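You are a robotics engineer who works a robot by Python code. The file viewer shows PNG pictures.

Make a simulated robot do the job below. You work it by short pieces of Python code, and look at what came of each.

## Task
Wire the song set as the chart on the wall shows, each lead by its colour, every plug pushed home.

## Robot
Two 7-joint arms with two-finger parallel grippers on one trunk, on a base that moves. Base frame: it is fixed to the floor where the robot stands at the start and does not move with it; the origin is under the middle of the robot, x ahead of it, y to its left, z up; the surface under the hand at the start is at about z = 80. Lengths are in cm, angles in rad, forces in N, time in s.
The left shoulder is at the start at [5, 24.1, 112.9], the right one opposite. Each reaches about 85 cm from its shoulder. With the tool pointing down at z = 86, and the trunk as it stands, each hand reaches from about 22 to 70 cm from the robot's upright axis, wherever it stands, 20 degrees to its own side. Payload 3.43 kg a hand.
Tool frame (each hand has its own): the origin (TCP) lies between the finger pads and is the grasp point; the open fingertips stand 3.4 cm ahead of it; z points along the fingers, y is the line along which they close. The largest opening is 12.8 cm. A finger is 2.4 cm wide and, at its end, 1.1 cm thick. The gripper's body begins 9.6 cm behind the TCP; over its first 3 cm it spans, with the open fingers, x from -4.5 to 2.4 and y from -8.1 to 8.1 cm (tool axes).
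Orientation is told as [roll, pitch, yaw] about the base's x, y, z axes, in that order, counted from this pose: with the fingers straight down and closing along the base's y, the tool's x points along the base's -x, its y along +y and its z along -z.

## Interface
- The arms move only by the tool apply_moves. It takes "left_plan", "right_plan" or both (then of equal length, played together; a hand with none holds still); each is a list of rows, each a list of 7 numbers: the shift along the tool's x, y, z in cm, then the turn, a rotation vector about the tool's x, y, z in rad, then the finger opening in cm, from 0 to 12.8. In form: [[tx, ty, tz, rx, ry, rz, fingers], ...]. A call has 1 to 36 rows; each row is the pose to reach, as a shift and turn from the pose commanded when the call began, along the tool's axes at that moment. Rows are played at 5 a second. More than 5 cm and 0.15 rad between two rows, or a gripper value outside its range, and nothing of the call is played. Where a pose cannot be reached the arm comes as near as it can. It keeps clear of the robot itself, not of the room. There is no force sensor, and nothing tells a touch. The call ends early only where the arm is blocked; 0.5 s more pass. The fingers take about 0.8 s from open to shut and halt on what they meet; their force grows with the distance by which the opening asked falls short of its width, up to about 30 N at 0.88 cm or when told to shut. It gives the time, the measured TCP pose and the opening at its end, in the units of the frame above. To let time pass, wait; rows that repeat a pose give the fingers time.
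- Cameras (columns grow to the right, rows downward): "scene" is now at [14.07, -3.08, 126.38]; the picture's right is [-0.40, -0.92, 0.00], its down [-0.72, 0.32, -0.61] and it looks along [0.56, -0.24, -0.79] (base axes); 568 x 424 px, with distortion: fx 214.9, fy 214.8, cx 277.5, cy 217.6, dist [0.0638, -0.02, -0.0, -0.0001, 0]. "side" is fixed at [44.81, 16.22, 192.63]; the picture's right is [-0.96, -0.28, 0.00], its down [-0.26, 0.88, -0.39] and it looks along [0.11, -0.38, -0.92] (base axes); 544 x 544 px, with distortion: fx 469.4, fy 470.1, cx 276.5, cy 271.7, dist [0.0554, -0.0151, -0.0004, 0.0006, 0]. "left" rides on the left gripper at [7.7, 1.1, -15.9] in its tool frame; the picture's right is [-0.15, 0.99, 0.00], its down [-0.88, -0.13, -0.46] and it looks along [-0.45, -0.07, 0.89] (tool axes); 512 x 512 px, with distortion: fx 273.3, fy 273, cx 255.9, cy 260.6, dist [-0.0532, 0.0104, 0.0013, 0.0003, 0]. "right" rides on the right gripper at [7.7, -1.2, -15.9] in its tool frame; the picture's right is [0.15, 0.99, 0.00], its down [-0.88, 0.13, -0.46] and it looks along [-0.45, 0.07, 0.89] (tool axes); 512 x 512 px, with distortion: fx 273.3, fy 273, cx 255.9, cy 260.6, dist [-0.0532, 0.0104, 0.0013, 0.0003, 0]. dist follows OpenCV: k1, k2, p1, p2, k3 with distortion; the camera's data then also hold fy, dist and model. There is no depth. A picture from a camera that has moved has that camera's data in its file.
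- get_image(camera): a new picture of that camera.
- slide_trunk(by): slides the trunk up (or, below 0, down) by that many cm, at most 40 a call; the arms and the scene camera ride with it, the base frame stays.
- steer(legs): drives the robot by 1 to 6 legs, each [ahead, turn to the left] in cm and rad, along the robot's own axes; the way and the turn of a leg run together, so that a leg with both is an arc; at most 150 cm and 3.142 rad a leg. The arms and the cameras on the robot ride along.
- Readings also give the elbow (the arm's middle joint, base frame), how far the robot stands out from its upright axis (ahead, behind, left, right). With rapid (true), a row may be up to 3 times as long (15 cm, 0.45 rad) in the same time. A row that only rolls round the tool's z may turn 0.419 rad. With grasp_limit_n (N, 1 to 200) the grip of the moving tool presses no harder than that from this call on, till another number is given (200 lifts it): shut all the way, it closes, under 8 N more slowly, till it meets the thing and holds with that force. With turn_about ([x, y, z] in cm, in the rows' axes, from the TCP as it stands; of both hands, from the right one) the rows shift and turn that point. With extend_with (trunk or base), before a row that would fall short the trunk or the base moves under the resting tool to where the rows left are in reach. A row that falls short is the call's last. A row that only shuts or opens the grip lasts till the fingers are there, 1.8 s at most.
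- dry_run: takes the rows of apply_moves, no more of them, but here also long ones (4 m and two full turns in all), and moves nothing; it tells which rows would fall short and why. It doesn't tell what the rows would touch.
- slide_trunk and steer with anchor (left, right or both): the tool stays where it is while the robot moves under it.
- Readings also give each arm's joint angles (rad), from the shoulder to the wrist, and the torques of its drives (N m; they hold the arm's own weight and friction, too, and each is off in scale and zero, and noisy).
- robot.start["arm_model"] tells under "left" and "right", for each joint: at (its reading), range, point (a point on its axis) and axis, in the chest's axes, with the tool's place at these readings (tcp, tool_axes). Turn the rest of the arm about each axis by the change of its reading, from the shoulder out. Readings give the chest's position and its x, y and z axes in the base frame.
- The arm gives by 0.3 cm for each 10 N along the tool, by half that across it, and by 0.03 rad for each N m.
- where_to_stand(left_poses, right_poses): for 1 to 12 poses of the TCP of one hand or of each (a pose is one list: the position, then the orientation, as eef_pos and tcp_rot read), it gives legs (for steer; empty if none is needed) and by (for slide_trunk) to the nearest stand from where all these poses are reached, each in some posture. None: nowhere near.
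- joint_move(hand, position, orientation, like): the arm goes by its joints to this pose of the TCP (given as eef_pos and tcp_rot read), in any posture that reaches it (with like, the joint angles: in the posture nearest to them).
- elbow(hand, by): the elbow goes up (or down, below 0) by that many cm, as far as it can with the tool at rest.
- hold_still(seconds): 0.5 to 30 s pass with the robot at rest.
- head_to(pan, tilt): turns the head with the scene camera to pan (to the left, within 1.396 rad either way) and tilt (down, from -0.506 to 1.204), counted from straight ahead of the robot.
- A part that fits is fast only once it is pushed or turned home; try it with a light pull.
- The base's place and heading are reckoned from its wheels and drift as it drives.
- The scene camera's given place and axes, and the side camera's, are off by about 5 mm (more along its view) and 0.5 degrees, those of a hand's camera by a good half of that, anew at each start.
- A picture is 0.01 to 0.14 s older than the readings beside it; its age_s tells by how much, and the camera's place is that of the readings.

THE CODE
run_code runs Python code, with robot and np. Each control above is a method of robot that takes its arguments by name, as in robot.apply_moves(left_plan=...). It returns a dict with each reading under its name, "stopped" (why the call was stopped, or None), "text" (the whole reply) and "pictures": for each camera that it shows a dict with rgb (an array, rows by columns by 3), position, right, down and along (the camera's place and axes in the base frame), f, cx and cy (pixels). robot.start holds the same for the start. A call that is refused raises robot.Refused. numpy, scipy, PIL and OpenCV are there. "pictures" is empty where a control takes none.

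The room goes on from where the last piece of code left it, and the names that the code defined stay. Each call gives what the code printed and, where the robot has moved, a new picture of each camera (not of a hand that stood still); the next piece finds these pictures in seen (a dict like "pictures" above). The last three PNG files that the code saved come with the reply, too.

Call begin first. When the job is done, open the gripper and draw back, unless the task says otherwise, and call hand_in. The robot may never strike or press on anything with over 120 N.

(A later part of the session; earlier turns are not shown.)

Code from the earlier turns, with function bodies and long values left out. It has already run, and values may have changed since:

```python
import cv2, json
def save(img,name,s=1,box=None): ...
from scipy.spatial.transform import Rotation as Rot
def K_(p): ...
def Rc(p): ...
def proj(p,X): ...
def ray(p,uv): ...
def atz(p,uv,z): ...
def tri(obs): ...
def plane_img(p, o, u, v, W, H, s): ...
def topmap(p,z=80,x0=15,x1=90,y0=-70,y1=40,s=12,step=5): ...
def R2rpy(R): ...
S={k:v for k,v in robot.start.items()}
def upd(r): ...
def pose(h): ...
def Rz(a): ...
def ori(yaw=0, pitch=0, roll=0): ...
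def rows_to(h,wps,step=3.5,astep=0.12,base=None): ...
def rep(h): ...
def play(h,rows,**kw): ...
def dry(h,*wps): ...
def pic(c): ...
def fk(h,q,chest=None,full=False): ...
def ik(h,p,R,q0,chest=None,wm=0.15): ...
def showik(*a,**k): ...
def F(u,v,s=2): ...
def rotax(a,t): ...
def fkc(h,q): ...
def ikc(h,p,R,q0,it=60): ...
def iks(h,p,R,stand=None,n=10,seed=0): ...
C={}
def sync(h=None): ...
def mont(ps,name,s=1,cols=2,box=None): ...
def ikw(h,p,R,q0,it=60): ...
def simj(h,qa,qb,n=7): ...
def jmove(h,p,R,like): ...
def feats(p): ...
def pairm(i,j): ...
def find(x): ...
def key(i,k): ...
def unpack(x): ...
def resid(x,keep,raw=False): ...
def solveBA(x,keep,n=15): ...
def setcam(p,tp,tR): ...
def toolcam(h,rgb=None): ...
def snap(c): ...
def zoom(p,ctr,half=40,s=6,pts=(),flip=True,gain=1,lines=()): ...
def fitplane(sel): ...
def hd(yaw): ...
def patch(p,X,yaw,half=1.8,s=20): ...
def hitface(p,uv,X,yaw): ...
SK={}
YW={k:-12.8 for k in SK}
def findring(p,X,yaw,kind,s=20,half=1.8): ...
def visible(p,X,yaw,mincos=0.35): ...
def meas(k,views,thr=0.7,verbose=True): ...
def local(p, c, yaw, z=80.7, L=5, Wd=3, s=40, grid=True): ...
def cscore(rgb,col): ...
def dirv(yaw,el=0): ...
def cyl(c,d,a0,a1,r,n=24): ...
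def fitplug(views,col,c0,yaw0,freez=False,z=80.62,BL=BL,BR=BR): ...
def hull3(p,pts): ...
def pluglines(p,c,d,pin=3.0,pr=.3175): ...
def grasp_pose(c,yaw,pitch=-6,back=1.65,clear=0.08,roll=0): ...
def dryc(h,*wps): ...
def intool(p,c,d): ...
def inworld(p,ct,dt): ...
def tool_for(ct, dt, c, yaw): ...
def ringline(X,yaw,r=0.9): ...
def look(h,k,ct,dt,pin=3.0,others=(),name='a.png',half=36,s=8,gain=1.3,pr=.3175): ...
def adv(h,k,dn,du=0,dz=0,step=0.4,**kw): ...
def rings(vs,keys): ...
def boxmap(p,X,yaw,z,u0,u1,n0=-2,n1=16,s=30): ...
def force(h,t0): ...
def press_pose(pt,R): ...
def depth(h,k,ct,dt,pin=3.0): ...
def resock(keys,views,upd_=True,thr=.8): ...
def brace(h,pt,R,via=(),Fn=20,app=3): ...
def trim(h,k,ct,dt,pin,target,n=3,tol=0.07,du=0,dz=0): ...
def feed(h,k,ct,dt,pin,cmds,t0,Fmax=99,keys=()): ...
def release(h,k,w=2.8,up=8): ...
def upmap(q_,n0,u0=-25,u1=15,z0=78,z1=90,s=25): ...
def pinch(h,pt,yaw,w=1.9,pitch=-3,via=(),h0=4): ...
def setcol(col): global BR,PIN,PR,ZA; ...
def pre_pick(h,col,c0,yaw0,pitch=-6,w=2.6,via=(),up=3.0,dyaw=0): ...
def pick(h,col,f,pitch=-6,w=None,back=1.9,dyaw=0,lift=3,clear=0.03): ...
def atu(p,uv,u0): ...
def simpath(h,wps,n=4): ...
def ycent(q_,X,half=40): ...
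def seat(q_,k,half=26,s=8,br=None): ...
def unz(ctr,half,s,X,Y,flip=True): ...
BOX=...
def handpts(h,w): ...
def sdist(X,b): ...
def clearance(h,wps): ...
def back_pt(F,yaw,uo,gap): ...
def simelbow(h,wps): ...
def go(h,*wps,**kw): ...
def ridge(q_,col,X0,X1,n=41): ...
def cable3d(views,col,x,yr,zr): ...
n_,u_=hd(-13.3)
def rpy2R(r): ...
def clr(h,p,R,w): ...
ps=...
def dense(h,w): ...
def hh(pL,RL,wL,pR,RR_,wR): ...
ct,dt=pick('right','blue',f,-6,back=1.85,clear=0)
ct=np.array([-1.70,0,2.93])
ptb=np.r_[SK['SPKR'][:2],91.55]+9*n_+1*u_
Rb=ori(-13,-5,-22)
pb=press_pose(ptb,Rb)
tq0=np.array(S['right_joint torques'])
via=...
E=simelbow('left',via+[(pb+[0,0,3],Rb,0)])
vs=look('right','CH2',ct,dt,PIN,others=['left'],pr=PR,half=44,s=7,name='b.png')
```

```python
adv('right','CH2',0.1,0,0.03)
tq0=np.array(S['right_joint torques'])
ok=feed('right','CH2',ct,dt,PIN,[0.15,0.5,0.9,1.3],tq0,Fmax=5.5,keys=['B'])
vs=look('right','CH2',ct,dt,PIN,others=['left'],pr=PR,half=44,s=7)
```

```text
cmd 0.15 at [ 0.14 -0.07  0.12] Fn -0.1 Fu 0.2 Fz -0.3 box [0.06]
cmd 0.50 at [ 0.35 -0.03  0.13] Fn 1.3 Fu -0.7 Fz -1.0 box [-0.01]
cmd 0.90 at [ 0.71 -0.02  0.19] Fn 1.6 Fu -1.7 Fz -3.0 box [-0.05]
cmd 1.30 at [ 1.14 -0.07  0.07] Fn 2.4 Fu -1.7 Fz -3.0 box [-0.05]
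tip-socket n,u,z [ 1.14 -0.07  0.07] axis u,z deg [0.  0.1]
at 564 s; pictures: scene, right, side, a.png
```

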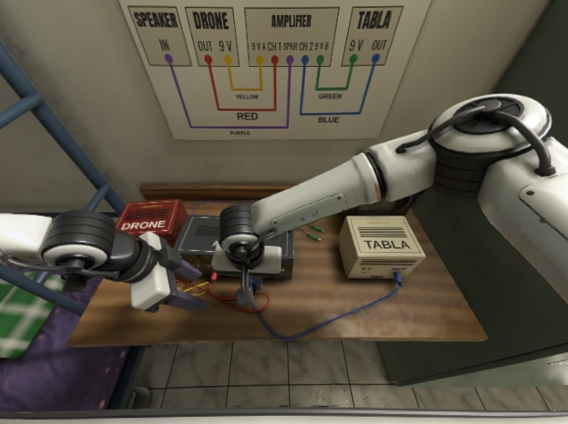

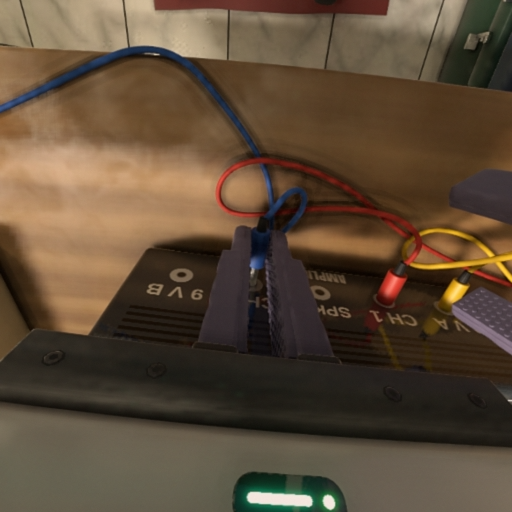

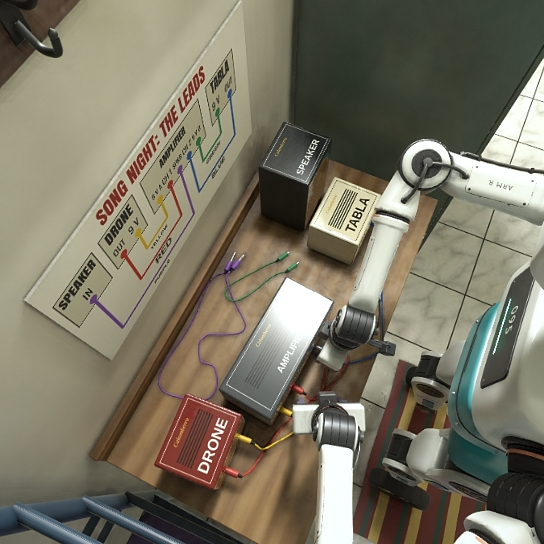

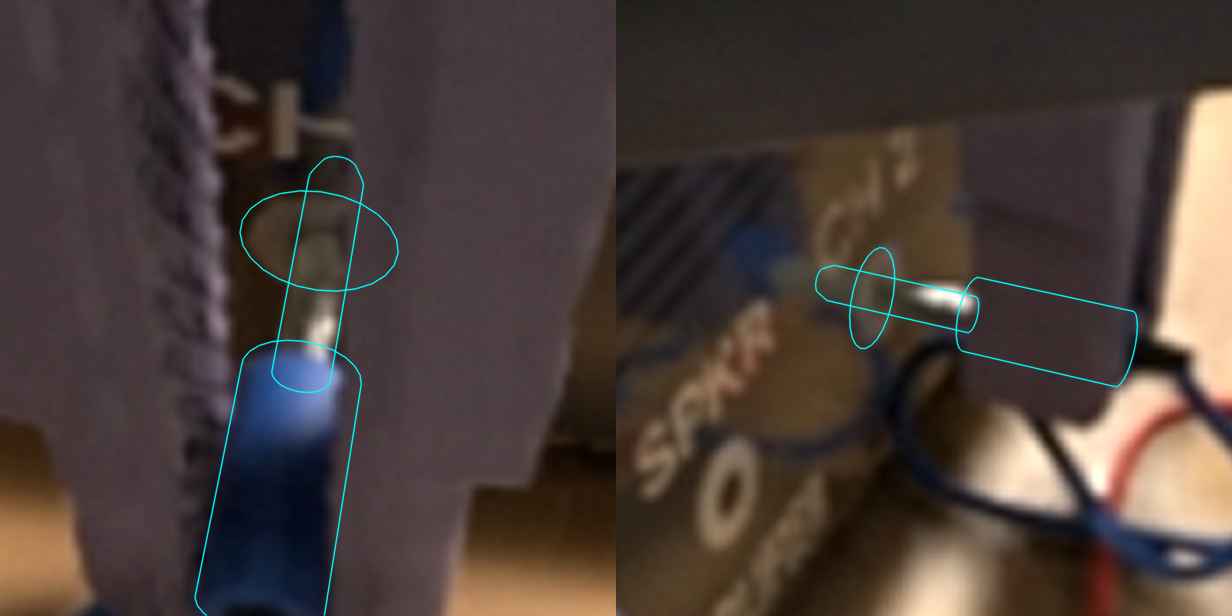

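```python
Cr=(C['right'][0].copy(),C['right'][1].copy())
r=upd(robot.elbow(hand='left',by=-5));print(r['stopped'],S['left_elbow'])
C['left']=type(C['left'])(pose('left')) if len(C['left'])==2 else C['left']
print(C['left'][0],pose('left')[0],C['right'][0],pose('right')[0])
E=simelbow('left',via+[(pb+[0,0,3],Rb,0)]);print(np.round(E[::3,0]),[round(sdist(E[:,0],BOX[k]).min(),1) for k in('bunk','ladder')])
```

```text
None [30.42, 35.5, 121.61]
[39.77  0.65 90.82] [39.77  0.65 90.82] [ 40.9766 -12.696   86.6738] [ 40.83 -12.56  86.89]
[[ 30.  36. 122.]
 [ 31.  35. 123.]
 [ 32.  34. 124.]
 [ 35.  31. 124.]
 [ 38.  26. 123.]] [np.float64(11.1), np.float64(12.3)]
at 565 s; pictures: scene, side
```

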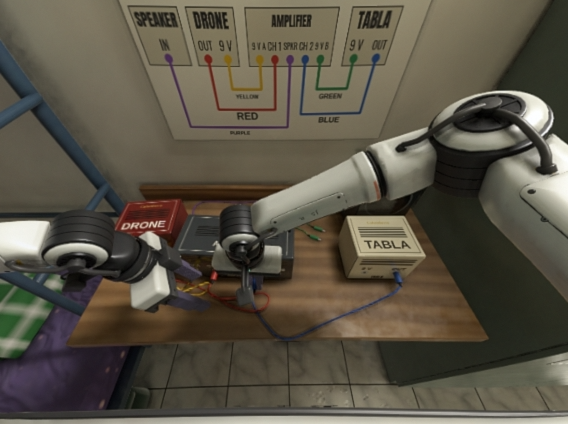

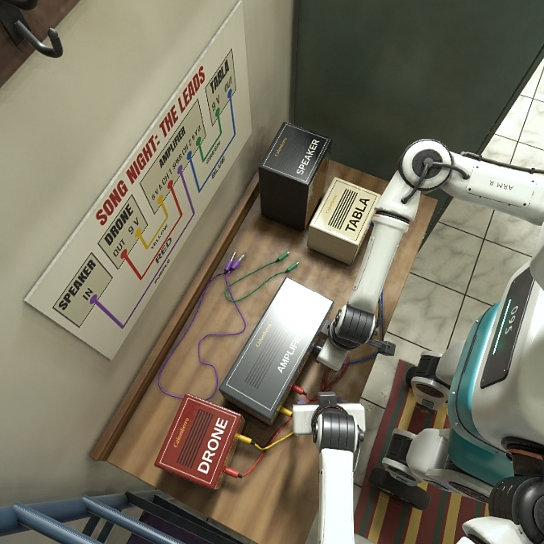

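```python
def hhpath(h,wps):
    o='right' if h=='left' else 'left';rows=rows_to(h,wps,1.5,0.08,base=C[h]);pa,Ra=C[h];m=99
    for r_ in rows:
        A=(pa+Ra@np.array(r_[:3]),Ra@Rot.from_rotvec(r_[3:6]).as_matrix(),max(r_[6],1.2));B=(*C[o],S[o+'_gripper_width'])
        m=min(m,hh(*A,*B) if h=='left' else hh(*B,*A))
    return round(m,1)
d=hhpath('left',via+[(pb+[0,0,3],Rb,0)]);print('hh',d)
if d>0.8:
    BRC=brace('left',ptb,Rb,via=via,Fn=24)
    ok=feed('right','CH2',ct,dt,PIN,[2.0,2.6,3.1,3.5,3.9,4.3,4.55],tq0,Fmax=18.5,keys=['B'])
    vs=look('right','CH2',ct,dt,PIN,pr=PR,half=44,s=7,others=['left'])
```

```text
hh 1.3
left pos [54.92 -8.04 98.35] rpy [-21.83  -5.33 -12.83] w 0.01 q [ 1.58  0.75 -1.65  1.64 -1.37  1.16 -2.37] elb [38.6, 26.18, 122.42] t 568.7
brace cmd dz -2.0 at [ 0.   -0.03 -0.19] F [  5.2  -5.4 -26.2]
cmd 2.00 at [1.47 0.04 0.12] Fn 3.2 Fu -2.0 Fz -0.9 box [-0.11]
cmd 2.60 at [1.91 0.06 0.13] Fn 7.4 Fu -2.9 Fz -1.1 box [0.0]
cmd 3.10 at [ 2.31 -0.    0.09] Fn 9.4 Fu -1.1 Fz -0.7 box [-0.04]
cmd 3.50 at [2.74 0.01 0.16] Fn 9.7 Fu -2.0 Fz -3.3 box [0.01]
cmd 3.90 at [2.99 0.06 0.18] Fn 10.3 Fu -2.3 Fz -0.9 box [-0.04]
cmd 4.30 at [3.   0.05 0.16] Fn 14.9 Fu -1.7 Fz -1.7 box [-0.06]
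cmd 4.55 at [3.   0.06 0.23] Fn 20.1 Fu -0.3 Fz -4.8 box [0.0]
tip-socket n,u,z [3.   0.06 0.23] axis u,z deg [ 0.1 -1.1]
at 579 s; pictures: scene, right, left, side, a.png
```

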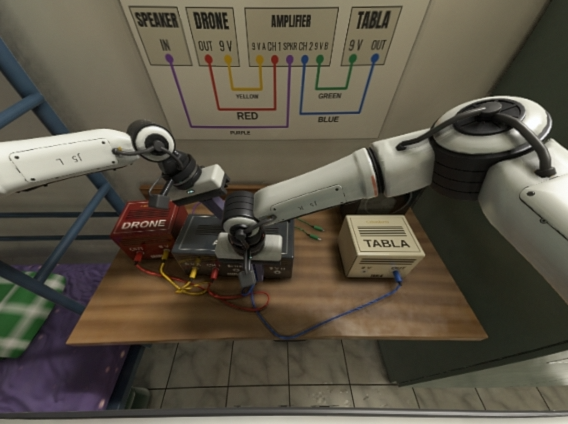

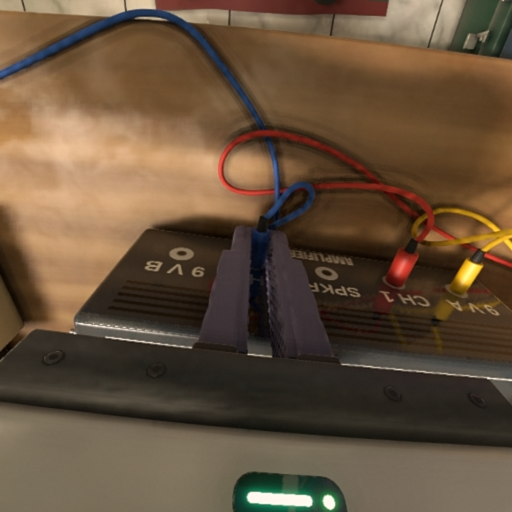

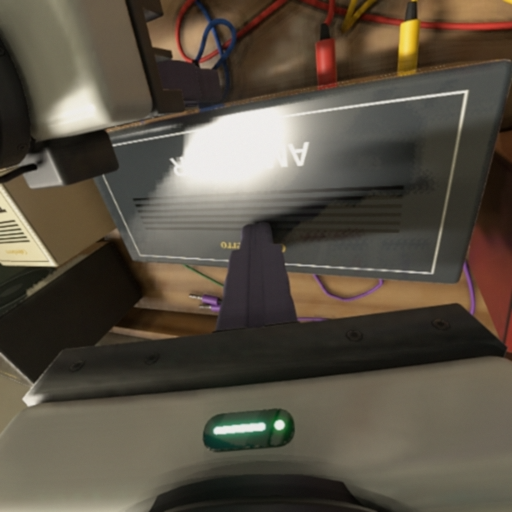

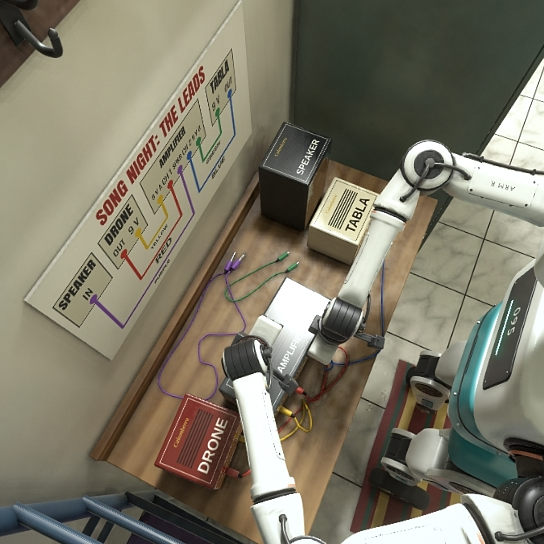

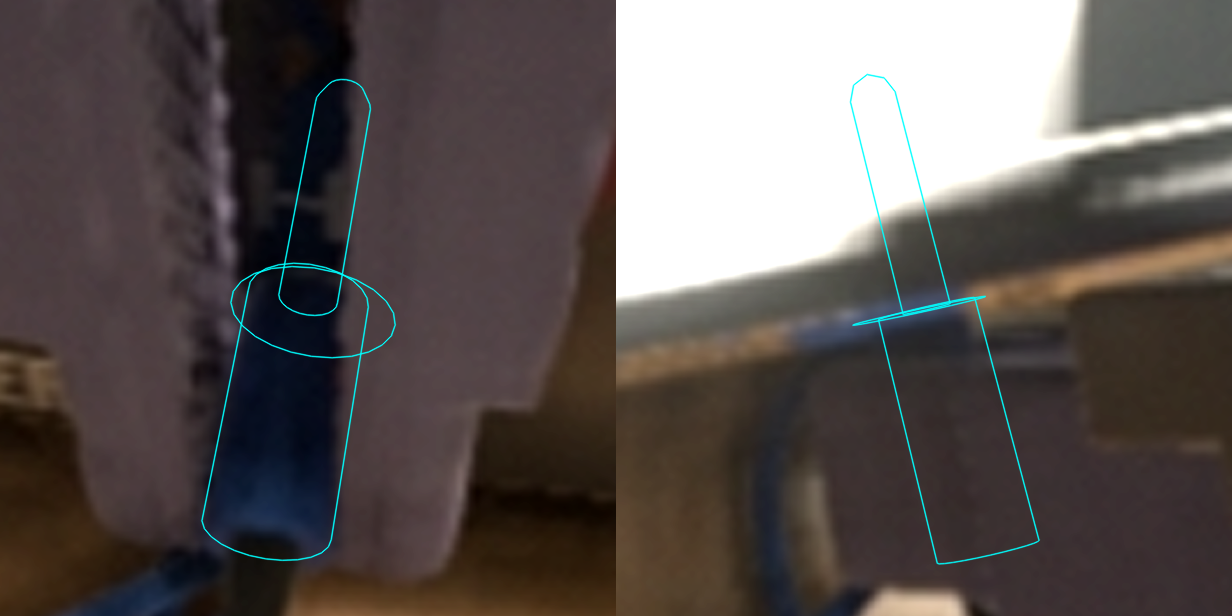

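```python
feed('right','CH2',ct,dt,PIN,[3.5,2.8,3.25],tq0,Fmax=30)
release('right','CH2',w=3.0,up=8)
go('left',(BRC[0]+[0,0,4],None),step=1.5,check=False,quiet=True)
print(C['right'][0]-pose('right')[0],C['left'][0]-pose('left')[0]);sync()
pr_=snap('right');pl=snap('left')
resock(['B','SPKR'],[pr_],upd_=False)
save(np.hstack([seat(pr_,'CH2',half=30),seat(pl,'CH2',half=30)]),'a.png')
```

```text
cmd 3.50 at [2.95 0.05 0.17] Fn 4.0 Fu -3.3 Fz -1.5 box []
cmd 2.80 at [ 3.02 -0.05  0.16] Fn -7.1 Fu -4.7 Fz 2.8 box []
cmd 3.25 at [ 2.96 -0.05  0.12] Fn 1.1 Fu -3.4 Fz 1.1 box []
[-0.0487  0.1405 -0.0262] [-0.105  -0.1251 -0.2218]
   right B dn,du [-0.03 -0.04] 0.95
   right SPKR dn,du [-0.03  0.05] 0.92
at 587 s; pictures: scene, right, left, side, a.png
```

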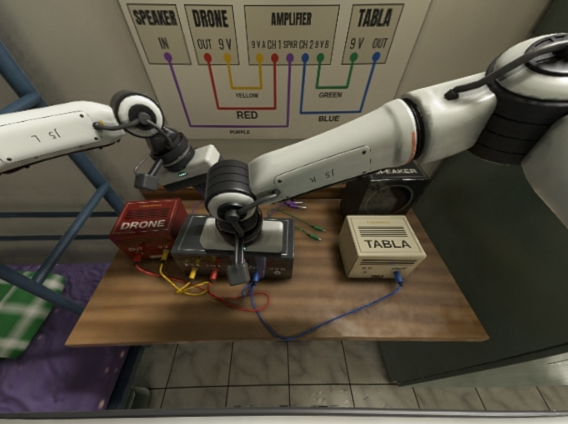

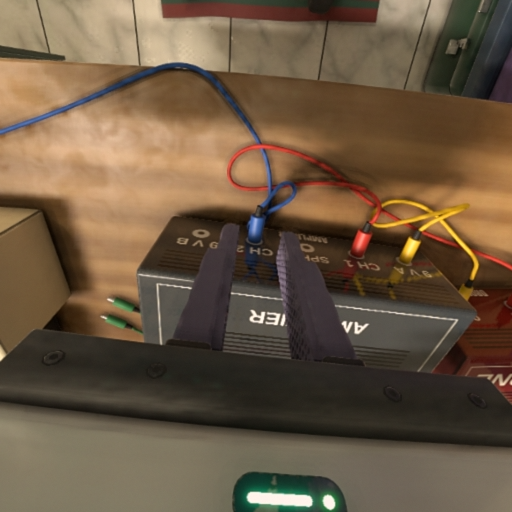

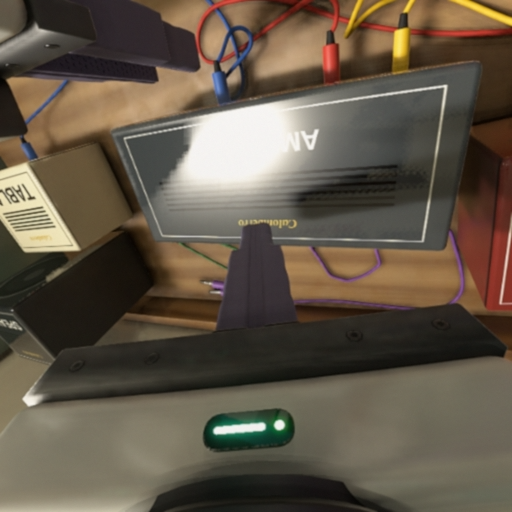

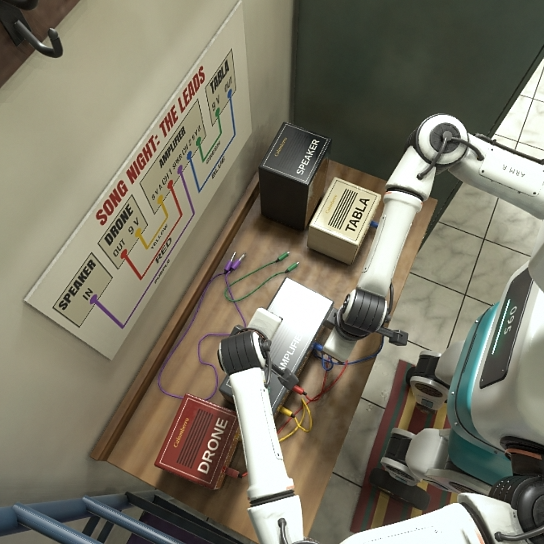

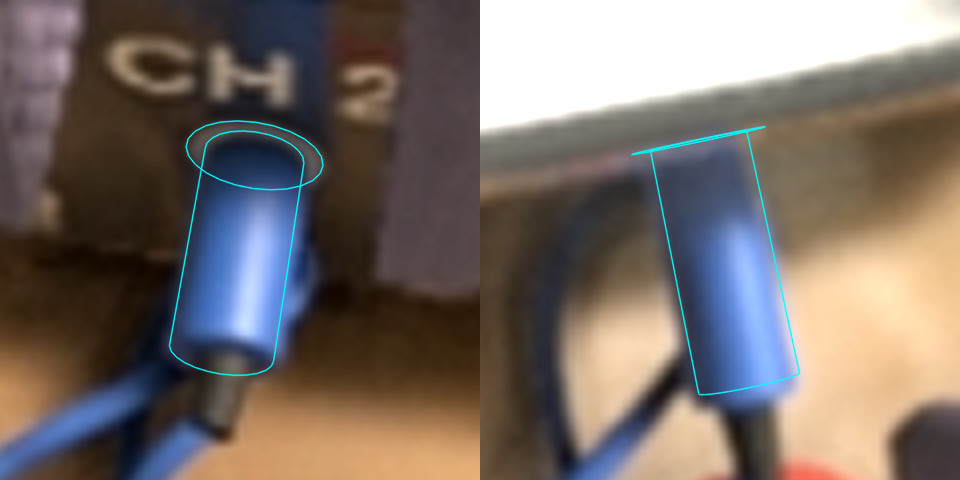

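```python
save(np.hstack([seat(pl,k,half=30,br=b) for k,b in(('A',.55),('CH1',.65),('CH2',.65))]),'b.png')
go('left',(np.array([50,4,100]),ori(-13,-5,-8)),quiet=True)
f,p=pre_pick('right','green',[54.37,-33.94],-125,pitch=-6,w=2.4,via=[(np.array([41,-16,99]),ori(-30,-6),2.4),(np.array([52,-29,100]),ori(-110,-6),2.4),(np.array([55.2,-32.6,95]),ori(-125,-6),2.4)])
rep('right')
save(zoom(p,proj(p,f[0])[0],42,7,lines=pluglines(p,f[0],dirv(f[1]),PIN,PR)),'a.png')
```

```text
fit (array([ 54.0496, -34.1183,  80.63  ]), np.float64(-125.84750092367949), np.float64(0.151), 1)
right pos [ 55.26 -32.22  86.76] rpy [   0.06   -6.07 -124.9 ] w 2.45 q [ 1.59  0.16 -2.07  1.02 -1.32  1.26 -0.32] elb [33.13, -44.91, 121.68] t 594.2
at 594 s; pictures: scene, right, left, side, b.png, a.png
```

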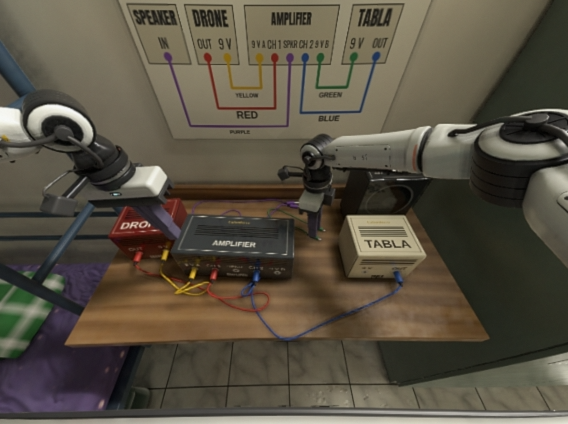

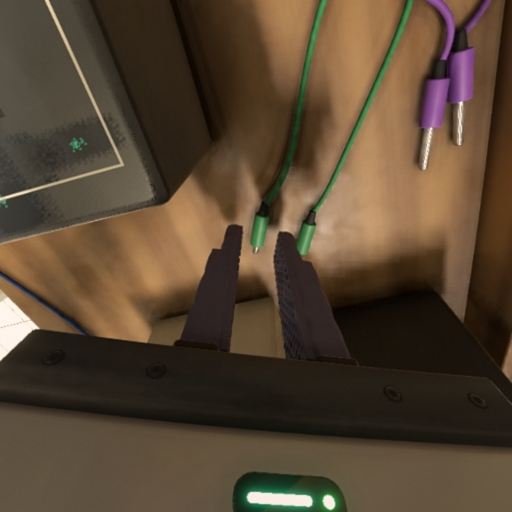

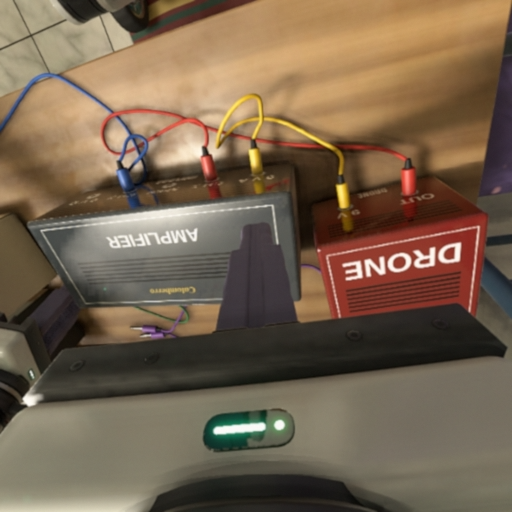

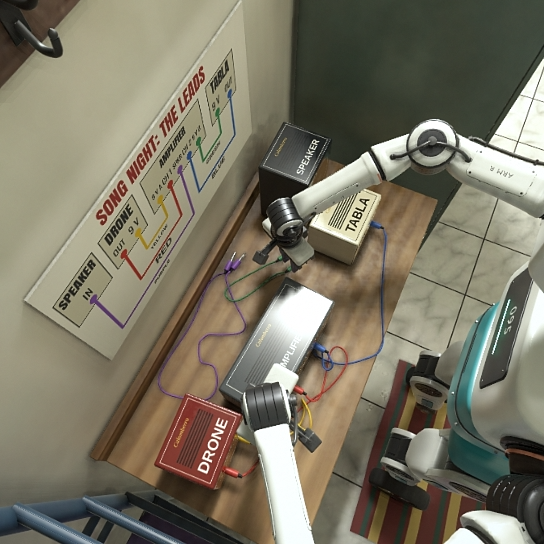

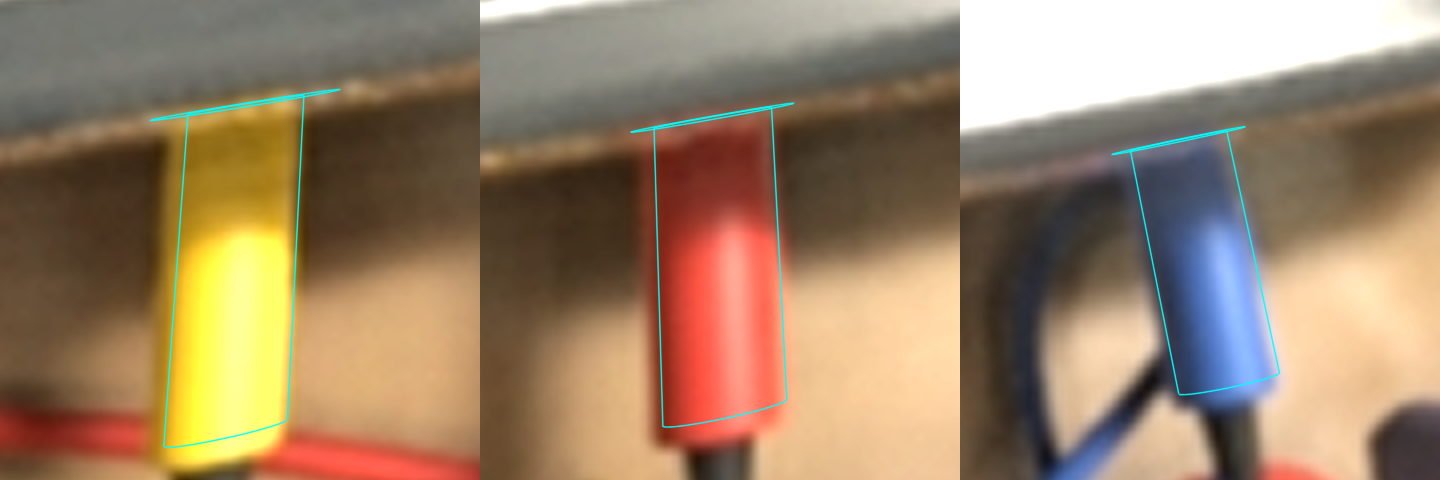

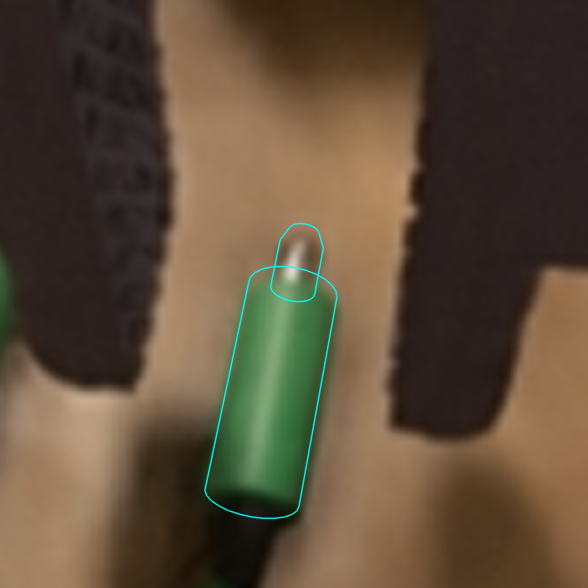

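```python
ct,dt=pick('right','green',f,-6,back=1.85,clear=0)
ctg,dtg=ct.copy(),dt.copy()
for wps in ([(np.array([58,-30,97]),ori(-120,-10)),(np.array([63,-24,106]),ori(-90,-15)),(np.array([64,-22,122]),ori(-60,-25))],):
    print(dryc('right',*wps))
go('right',*wps[:2],step=1.5)
ps=snap('side');pc=snap('scene')
save(np.hstack([zoom(ps,proj(ps,np.array([64,-24,84]))[0],70,4,flip=False),zoom(pc,proj(pc,np.array([64,-24,90]))[0],56,5,flip=False)]),'b.png')
```

```text
right pos [ 55.13 -32.26  86.65] rpy [  -0.11   -5.96 -125.71] w 1.07 q [ 1.58  0.15 -2.08  1.02 -1.31  1.24 -0.3 ] elb [33.21, -45.01, 122.42] t 598.5
in hand [-1.7708  0.0611  3.3466] [-0.9944 -0.0033  0.1058] tcp z 0.183744844572999
right hand would fall short: row 4, 5, 6, 7 (row 4: the arm is stretched; short by 4.0 cm and 0.192 rad; no clear posture reaches the last pose from here; it does with the base 10.0 cm ahead and 0.0 to the left; it does with the tool turned by [0.244, -0.401, 0.227] rad about the base axes; with extend_with the robot looks for a place from which the rows are in reach)
DRY: right hand would fall short: row 4 (row 4: the arm is stretched; short by 4.0 cm and 0.192 rad; no clear posture reaches the last pose from here; it does with the base 10.0 cm ahead and 0.0 to the left; it does with the tool turned by [0.367, -0.349, 0.105] rad about the base axes; with extend_with the robot looks for a place from which the rows are in reach)
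Traceback (most recent call last):
  File "code147", line 5, in <module>
    go('right',*wps[:2],step=1.5)
    ~~^^^^^^^^^^^^^^^^^^^^^^^^^^^
  File "code98", line 4, in go
    def go(h,*wps,**kw): kw.setdefault('emin',8.8);return _go3(h,*wps,**kw)
                                                          ~~~~^^^^^^^^^^^^^
  File "code88", line 17, in go
    r=_go2(h,*wps,**kw)
  File "code80", line 36, in go
    if r is None: raise RuntimeError('out of reach')
                  ^^^^^^^^^^^^^^^^^^^^^^^^^^^^^^^^^^
RuntimeError: out of reach
at 599 s; pictures: scene, right, side, a.png
```

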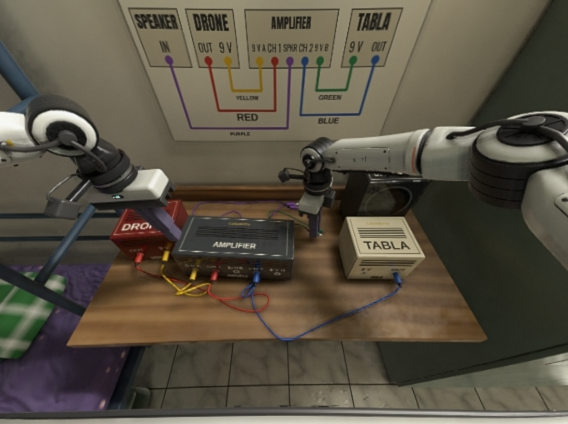

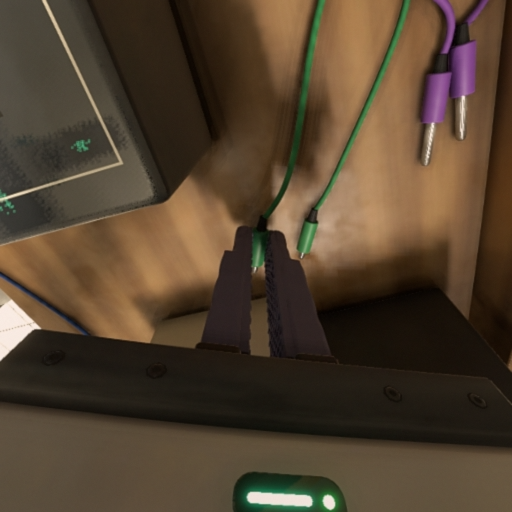

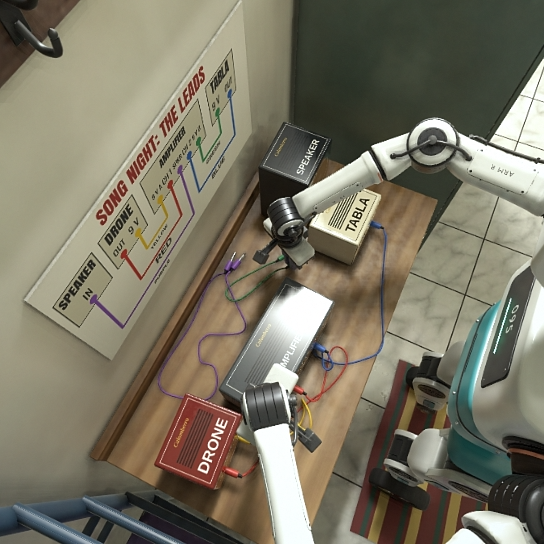

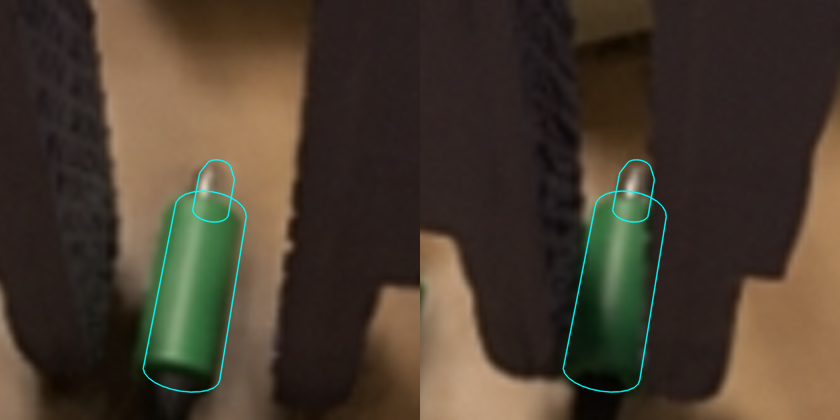

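```python
wps=[(np.array([55,-31,96]),ori(-105,-6)),(np.array([58,-27,103]),ori(-55,-15)),(np.array([64,-22,110]),ori(-15,-28)),(np.array([66,-21,123]),ori(-15,-38))]
print(dryc('right',*wps))
go('right',*wps[:3],step=1.5)
ps=snap('side');pc=snap('scene')
save(np.hstack([zoom(ps,proj(ps,np.array([64,-24,84]))[0],70,4,flip=False),zoom(pc,proj(pc,np.array([64,-24,90]))[0],56,5,flip=False)]),'b.png')
```

```text
every row is in reach
right pos [ 63.92 -21.82 110.05] rpy [ -0.11 -28.07 -14.67] w 1.07 q [ 1.94  0.02 -1.9   1.14 -1.56  1.26 -1.92] elb [32.09, -40.57, 133.48] t 603.4
at 603 s; pictures: scene, right, side, b.png
```

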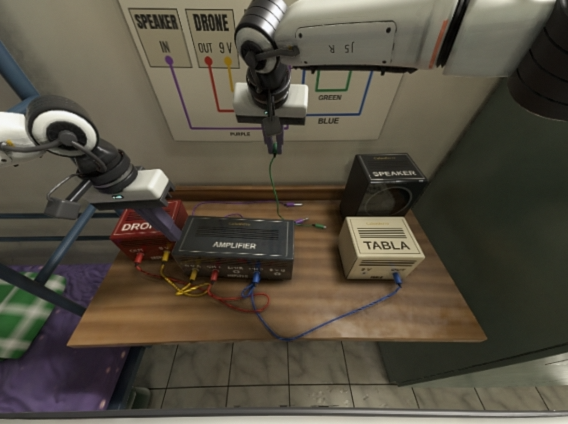

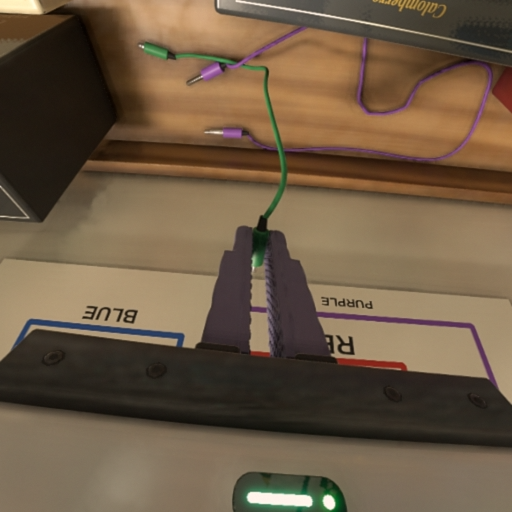

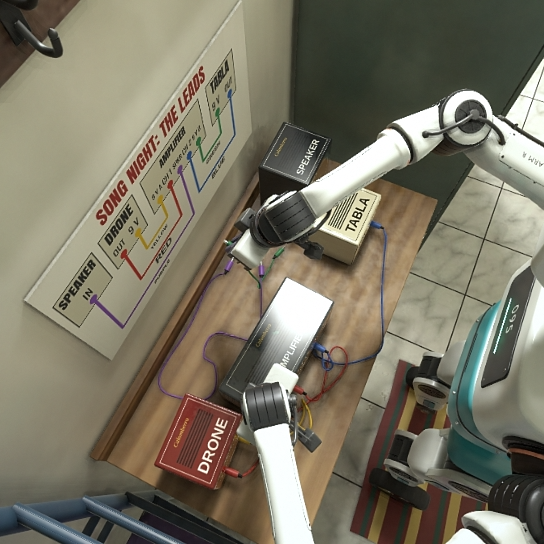

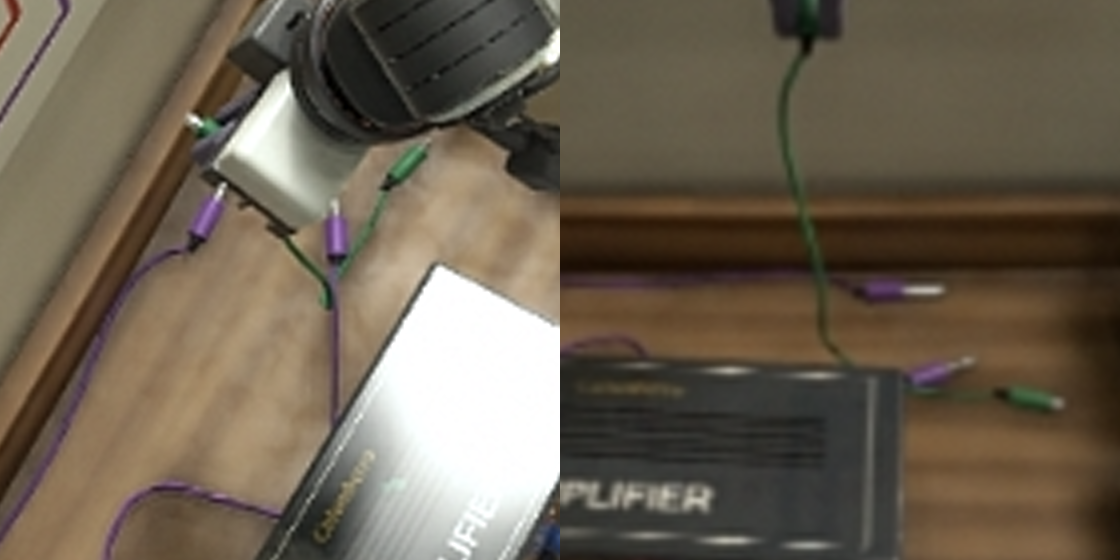

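```python
wps=[(np.array([67,-20,117]),ori(-15,-36)),(np.array([68,-20,124]),ori(-15,-42))]
print(dryc('right',*wps))
go('right',*wps,step=1.0,hold=3)
ps=snap('side');pc=snap('scene');pr_=snap('right')
save(np.hstack([zoom(pr_,proj(pr_,np.array([62,-26,84]))[0],70,4),zoom(pc,proj(pc,np.array([64,-24,88]))[0],56,5,flip=False)]),'b.png')
```

```text
every row is in reach
right pos [ 67.84 -19.6  124.17] rpy [ -0.4  -42.17 -14.55] w 1.07 q [ 2.1  -0.12 -1.84  0.89 -1.61  1.31 -2.03] elb [30.67, -35.66, 137.85] t 607.3
at 607 s; pictures: scene, right, side, b.png
```

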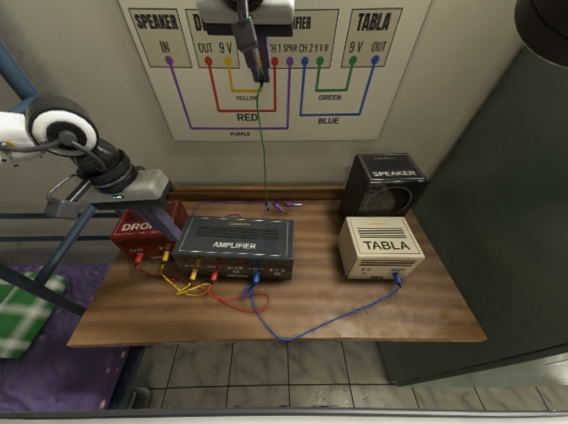

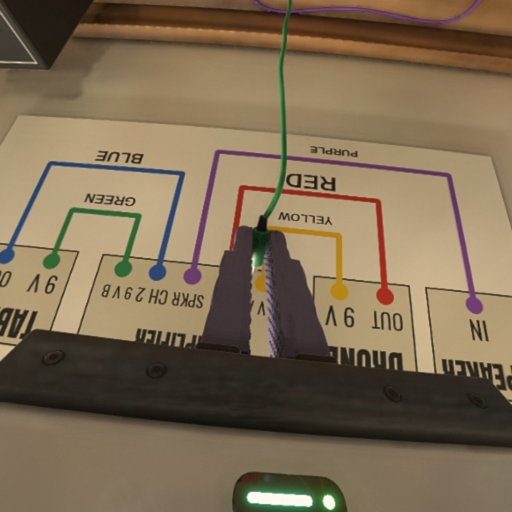

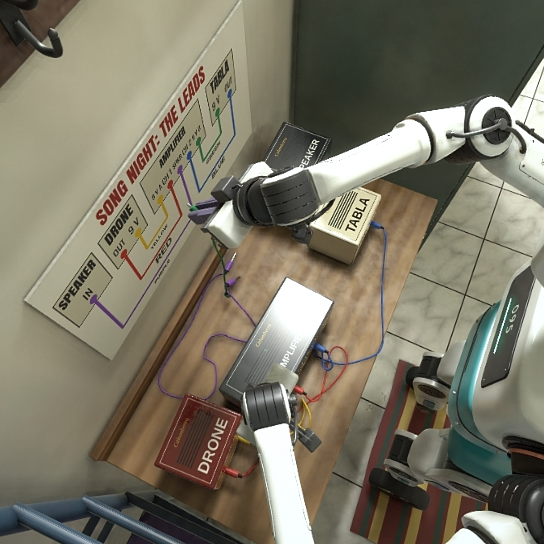

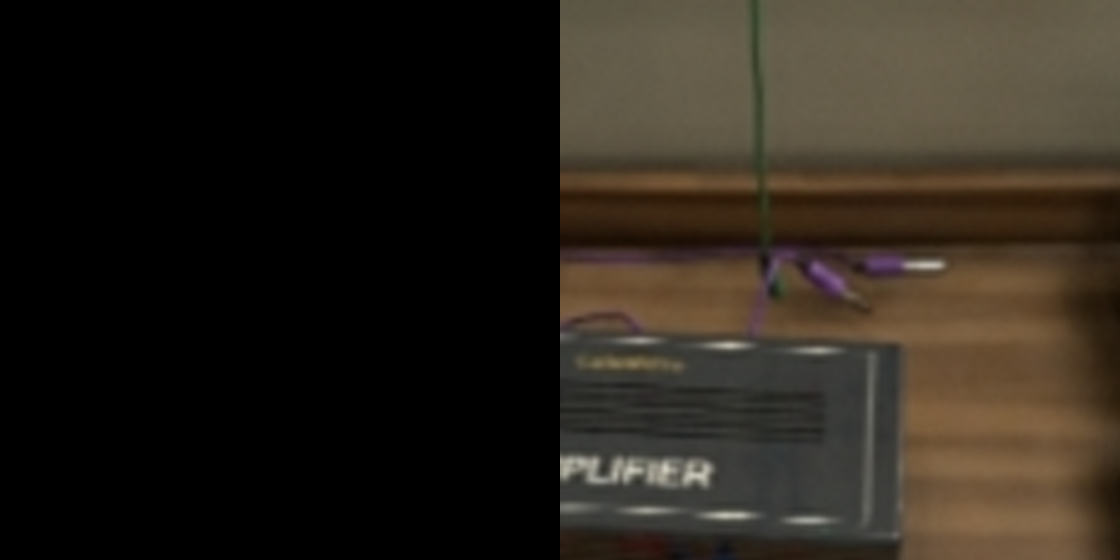

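```python
wps=[(np.array([68,-20,132]),ori(-15,-48))]
print(dryc('right',*wps))
go('right',*wps,step=1.0,hold=4)
ps=snap('side');pc=snap('scene')
save(np.hstack([zoom(ps,proj(ps,np.array([66,-22,86]))[0],56,5,flip=False),zoom(pc,proj(pc,np.array([66,-22,88]))[0],40,7,flip=False)]),'b.png')
```

```text
every row is in reach
right pos [ 67.77 -19.76 132.17] rpy [ -0.23 -48.01 -14.61] w 1.07 q [ 2.2  -0.16 -1.8   0.79 -1.62  1.34 -2.11] elb [28.95, -34.44, 140.33] t 609.8
at 610 s; pictures: scene, right, side, b.png
```

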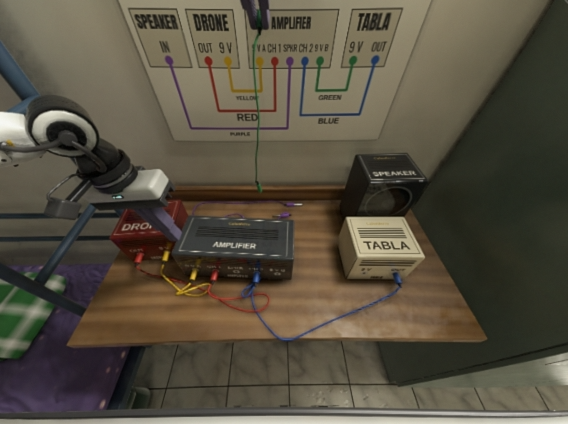

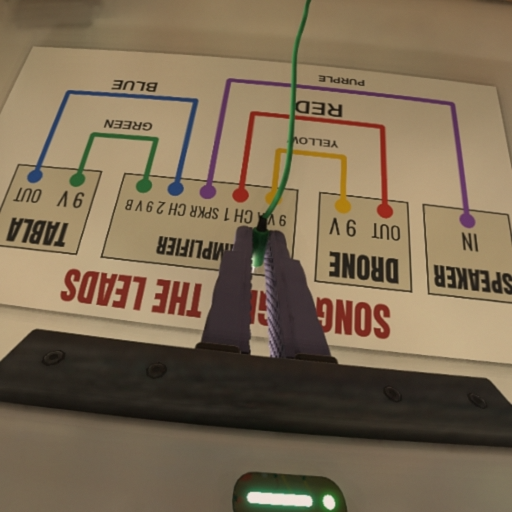

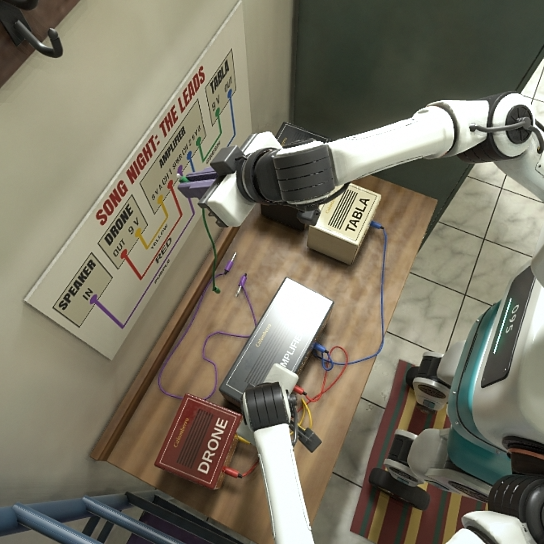

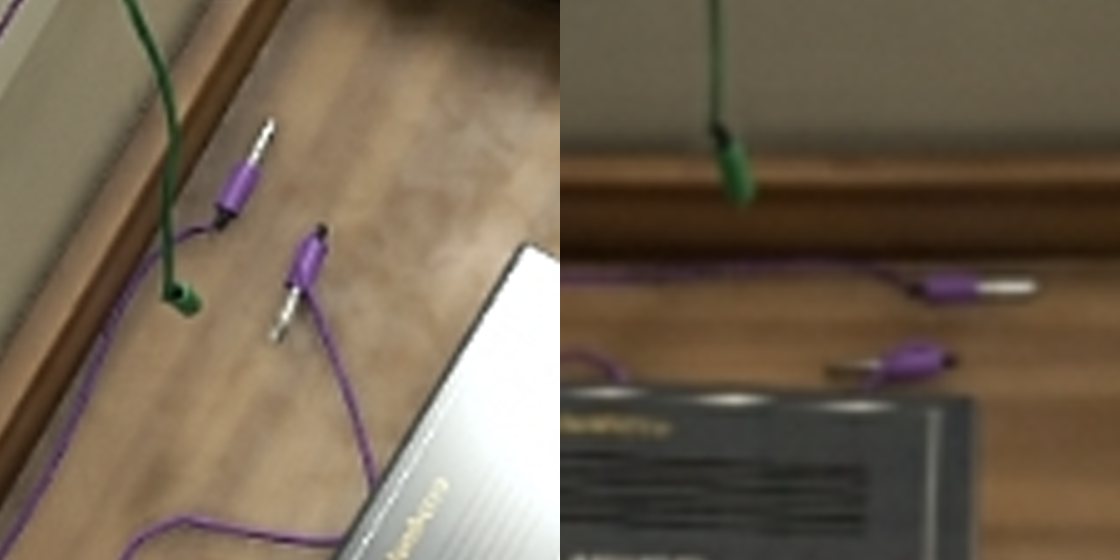

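```python
ct=np.array([-1.72,0,3.08])
pp,RR=tool_for(ct,dt,SK['B']-(PIN+1.3)*n_,YW['B']);print(pp)
w1=[(np.array([65,-32,132]),ori(-15,-46)),(np.array([56,-32.5,131]),ori(-12,-38)),(np.array([49,-31.5,128]),ori(-12,-30))]
w2=[(np.array([48.5,-31.3,124]),ori(-12,-28)),(np.array([42,-30.5,117]),ori(-12,-20)),(np.array([36,-29,108]),ori(-12,-8)),(np.array([33.5,-24,98]),ori(-12,-6)),(np.array([36,-18,91]),RR),(pp-1.5*n_+[0,0,1],RR)]
print(dryc('right',*w1,*w2))
go('right',*w1,step=1.3,hold=5)
ps=snap('side');pc=snap('scene')
save(np.hstack([zoom(ps,proj(ps,np.array([49,-31,86]))[0],56,5,flip=False),zoom(pc,proj(pc,np.array([49,-31,88]))[0],40,7,flip=False)]),'b.png')
```

```text
[ 39.1162 -17.925   86.9101]
every row is in reach
right pos [ 49.03 -31.28 128.15] rpy [ -0.4  -29.79 -11.57] w 1.07 q [ 2.39  0.49 -1.76  1.68 -1.32  1.52 -1.96] elb [20.35, -52.78, 143.2] t 618.1
at 618 s; pictures: scene, right, side, b.png
```

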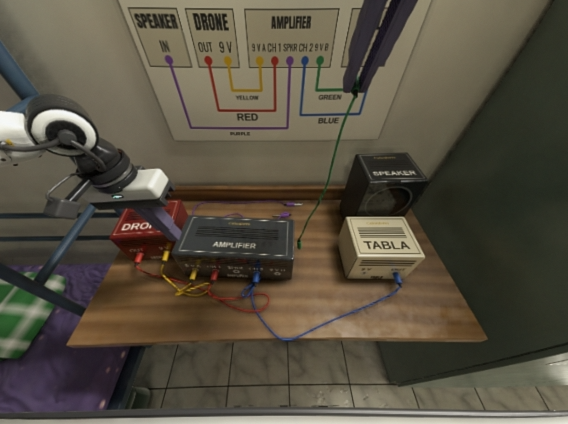

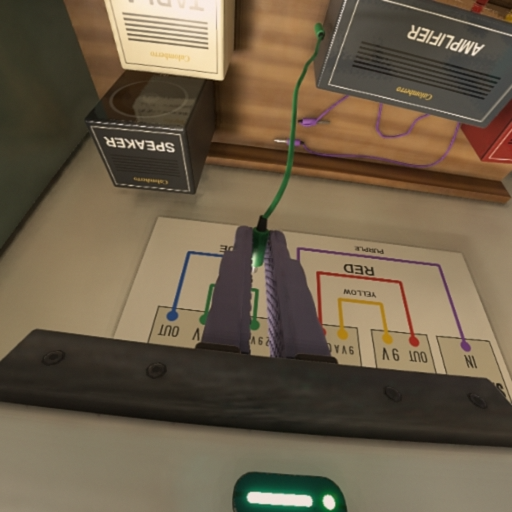

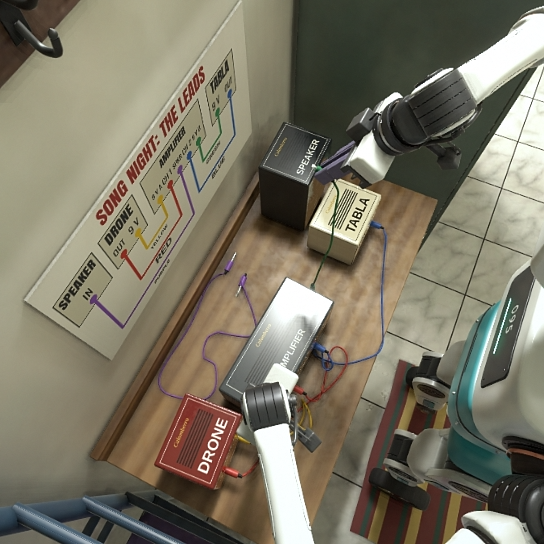

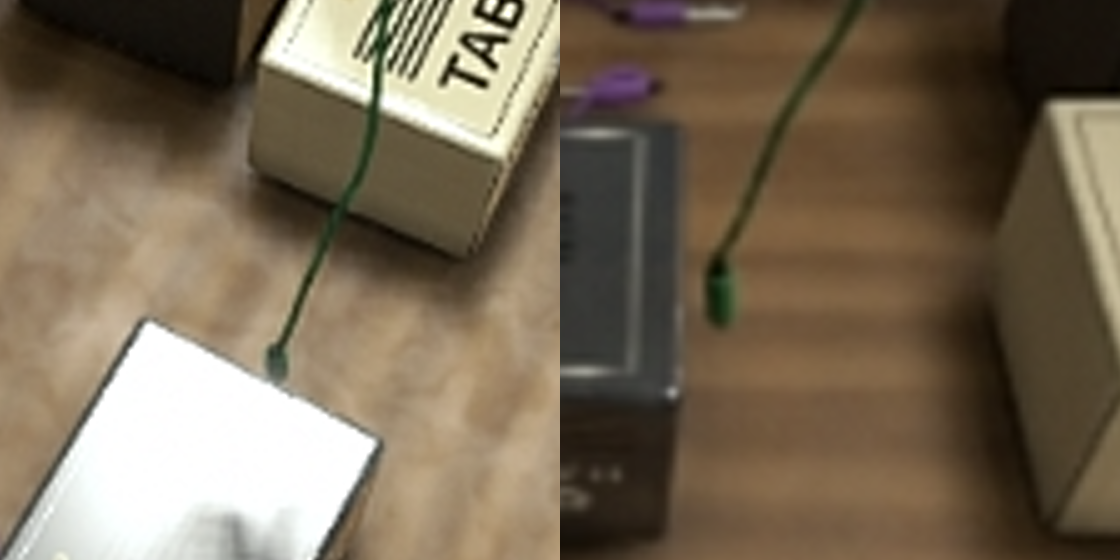

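```python
go('right',(np.array([49,-35.5,128]),None),step=.7,quiet=True)
upd(robot.hold_still(seconds=4))
def gblob(p,X,col='green',half=30):
    uv=proj(p,X)[0];u0,v0=max(int(uv[0])-half,0),max(int(uv[1])-half,0)
    sc=cscore(p['rgb'][v0:v0+2*half,u0:u0+2*half],col).astype(np.float32);sc=cv2.GaussianBlur(sc,(0,0),2.0)
    j,i=np.unravel_index(sc.argmax(),sc.shape);return np.array([u0+i,v0+j],float)
for i in range(3):
    ps=snap('side');pc=snap('scene');X=np.array([48,-31,85.])
    print(tri([(ps,gblob(ps,X)),(pc,gblob(pc,X))])[0]);upd(robot.hold_still(seconds=.5))
save(np.hstack([zoom(ps,proj(ps,np.array([49,-31,86]))[0],56,5,flip=False),zoom(pc,proj(pc,np.array([49,-31,88]))[0],40,7,flip=False)]),'b.png')
```

```text
[ 46.9397 -30.5869  89.4779]
[ 46.0784 -35.4943  89.0718]
[ 47.0854 -32.2774  89.3144]
at 628 s; pictures: scene, right, side, b.png
```

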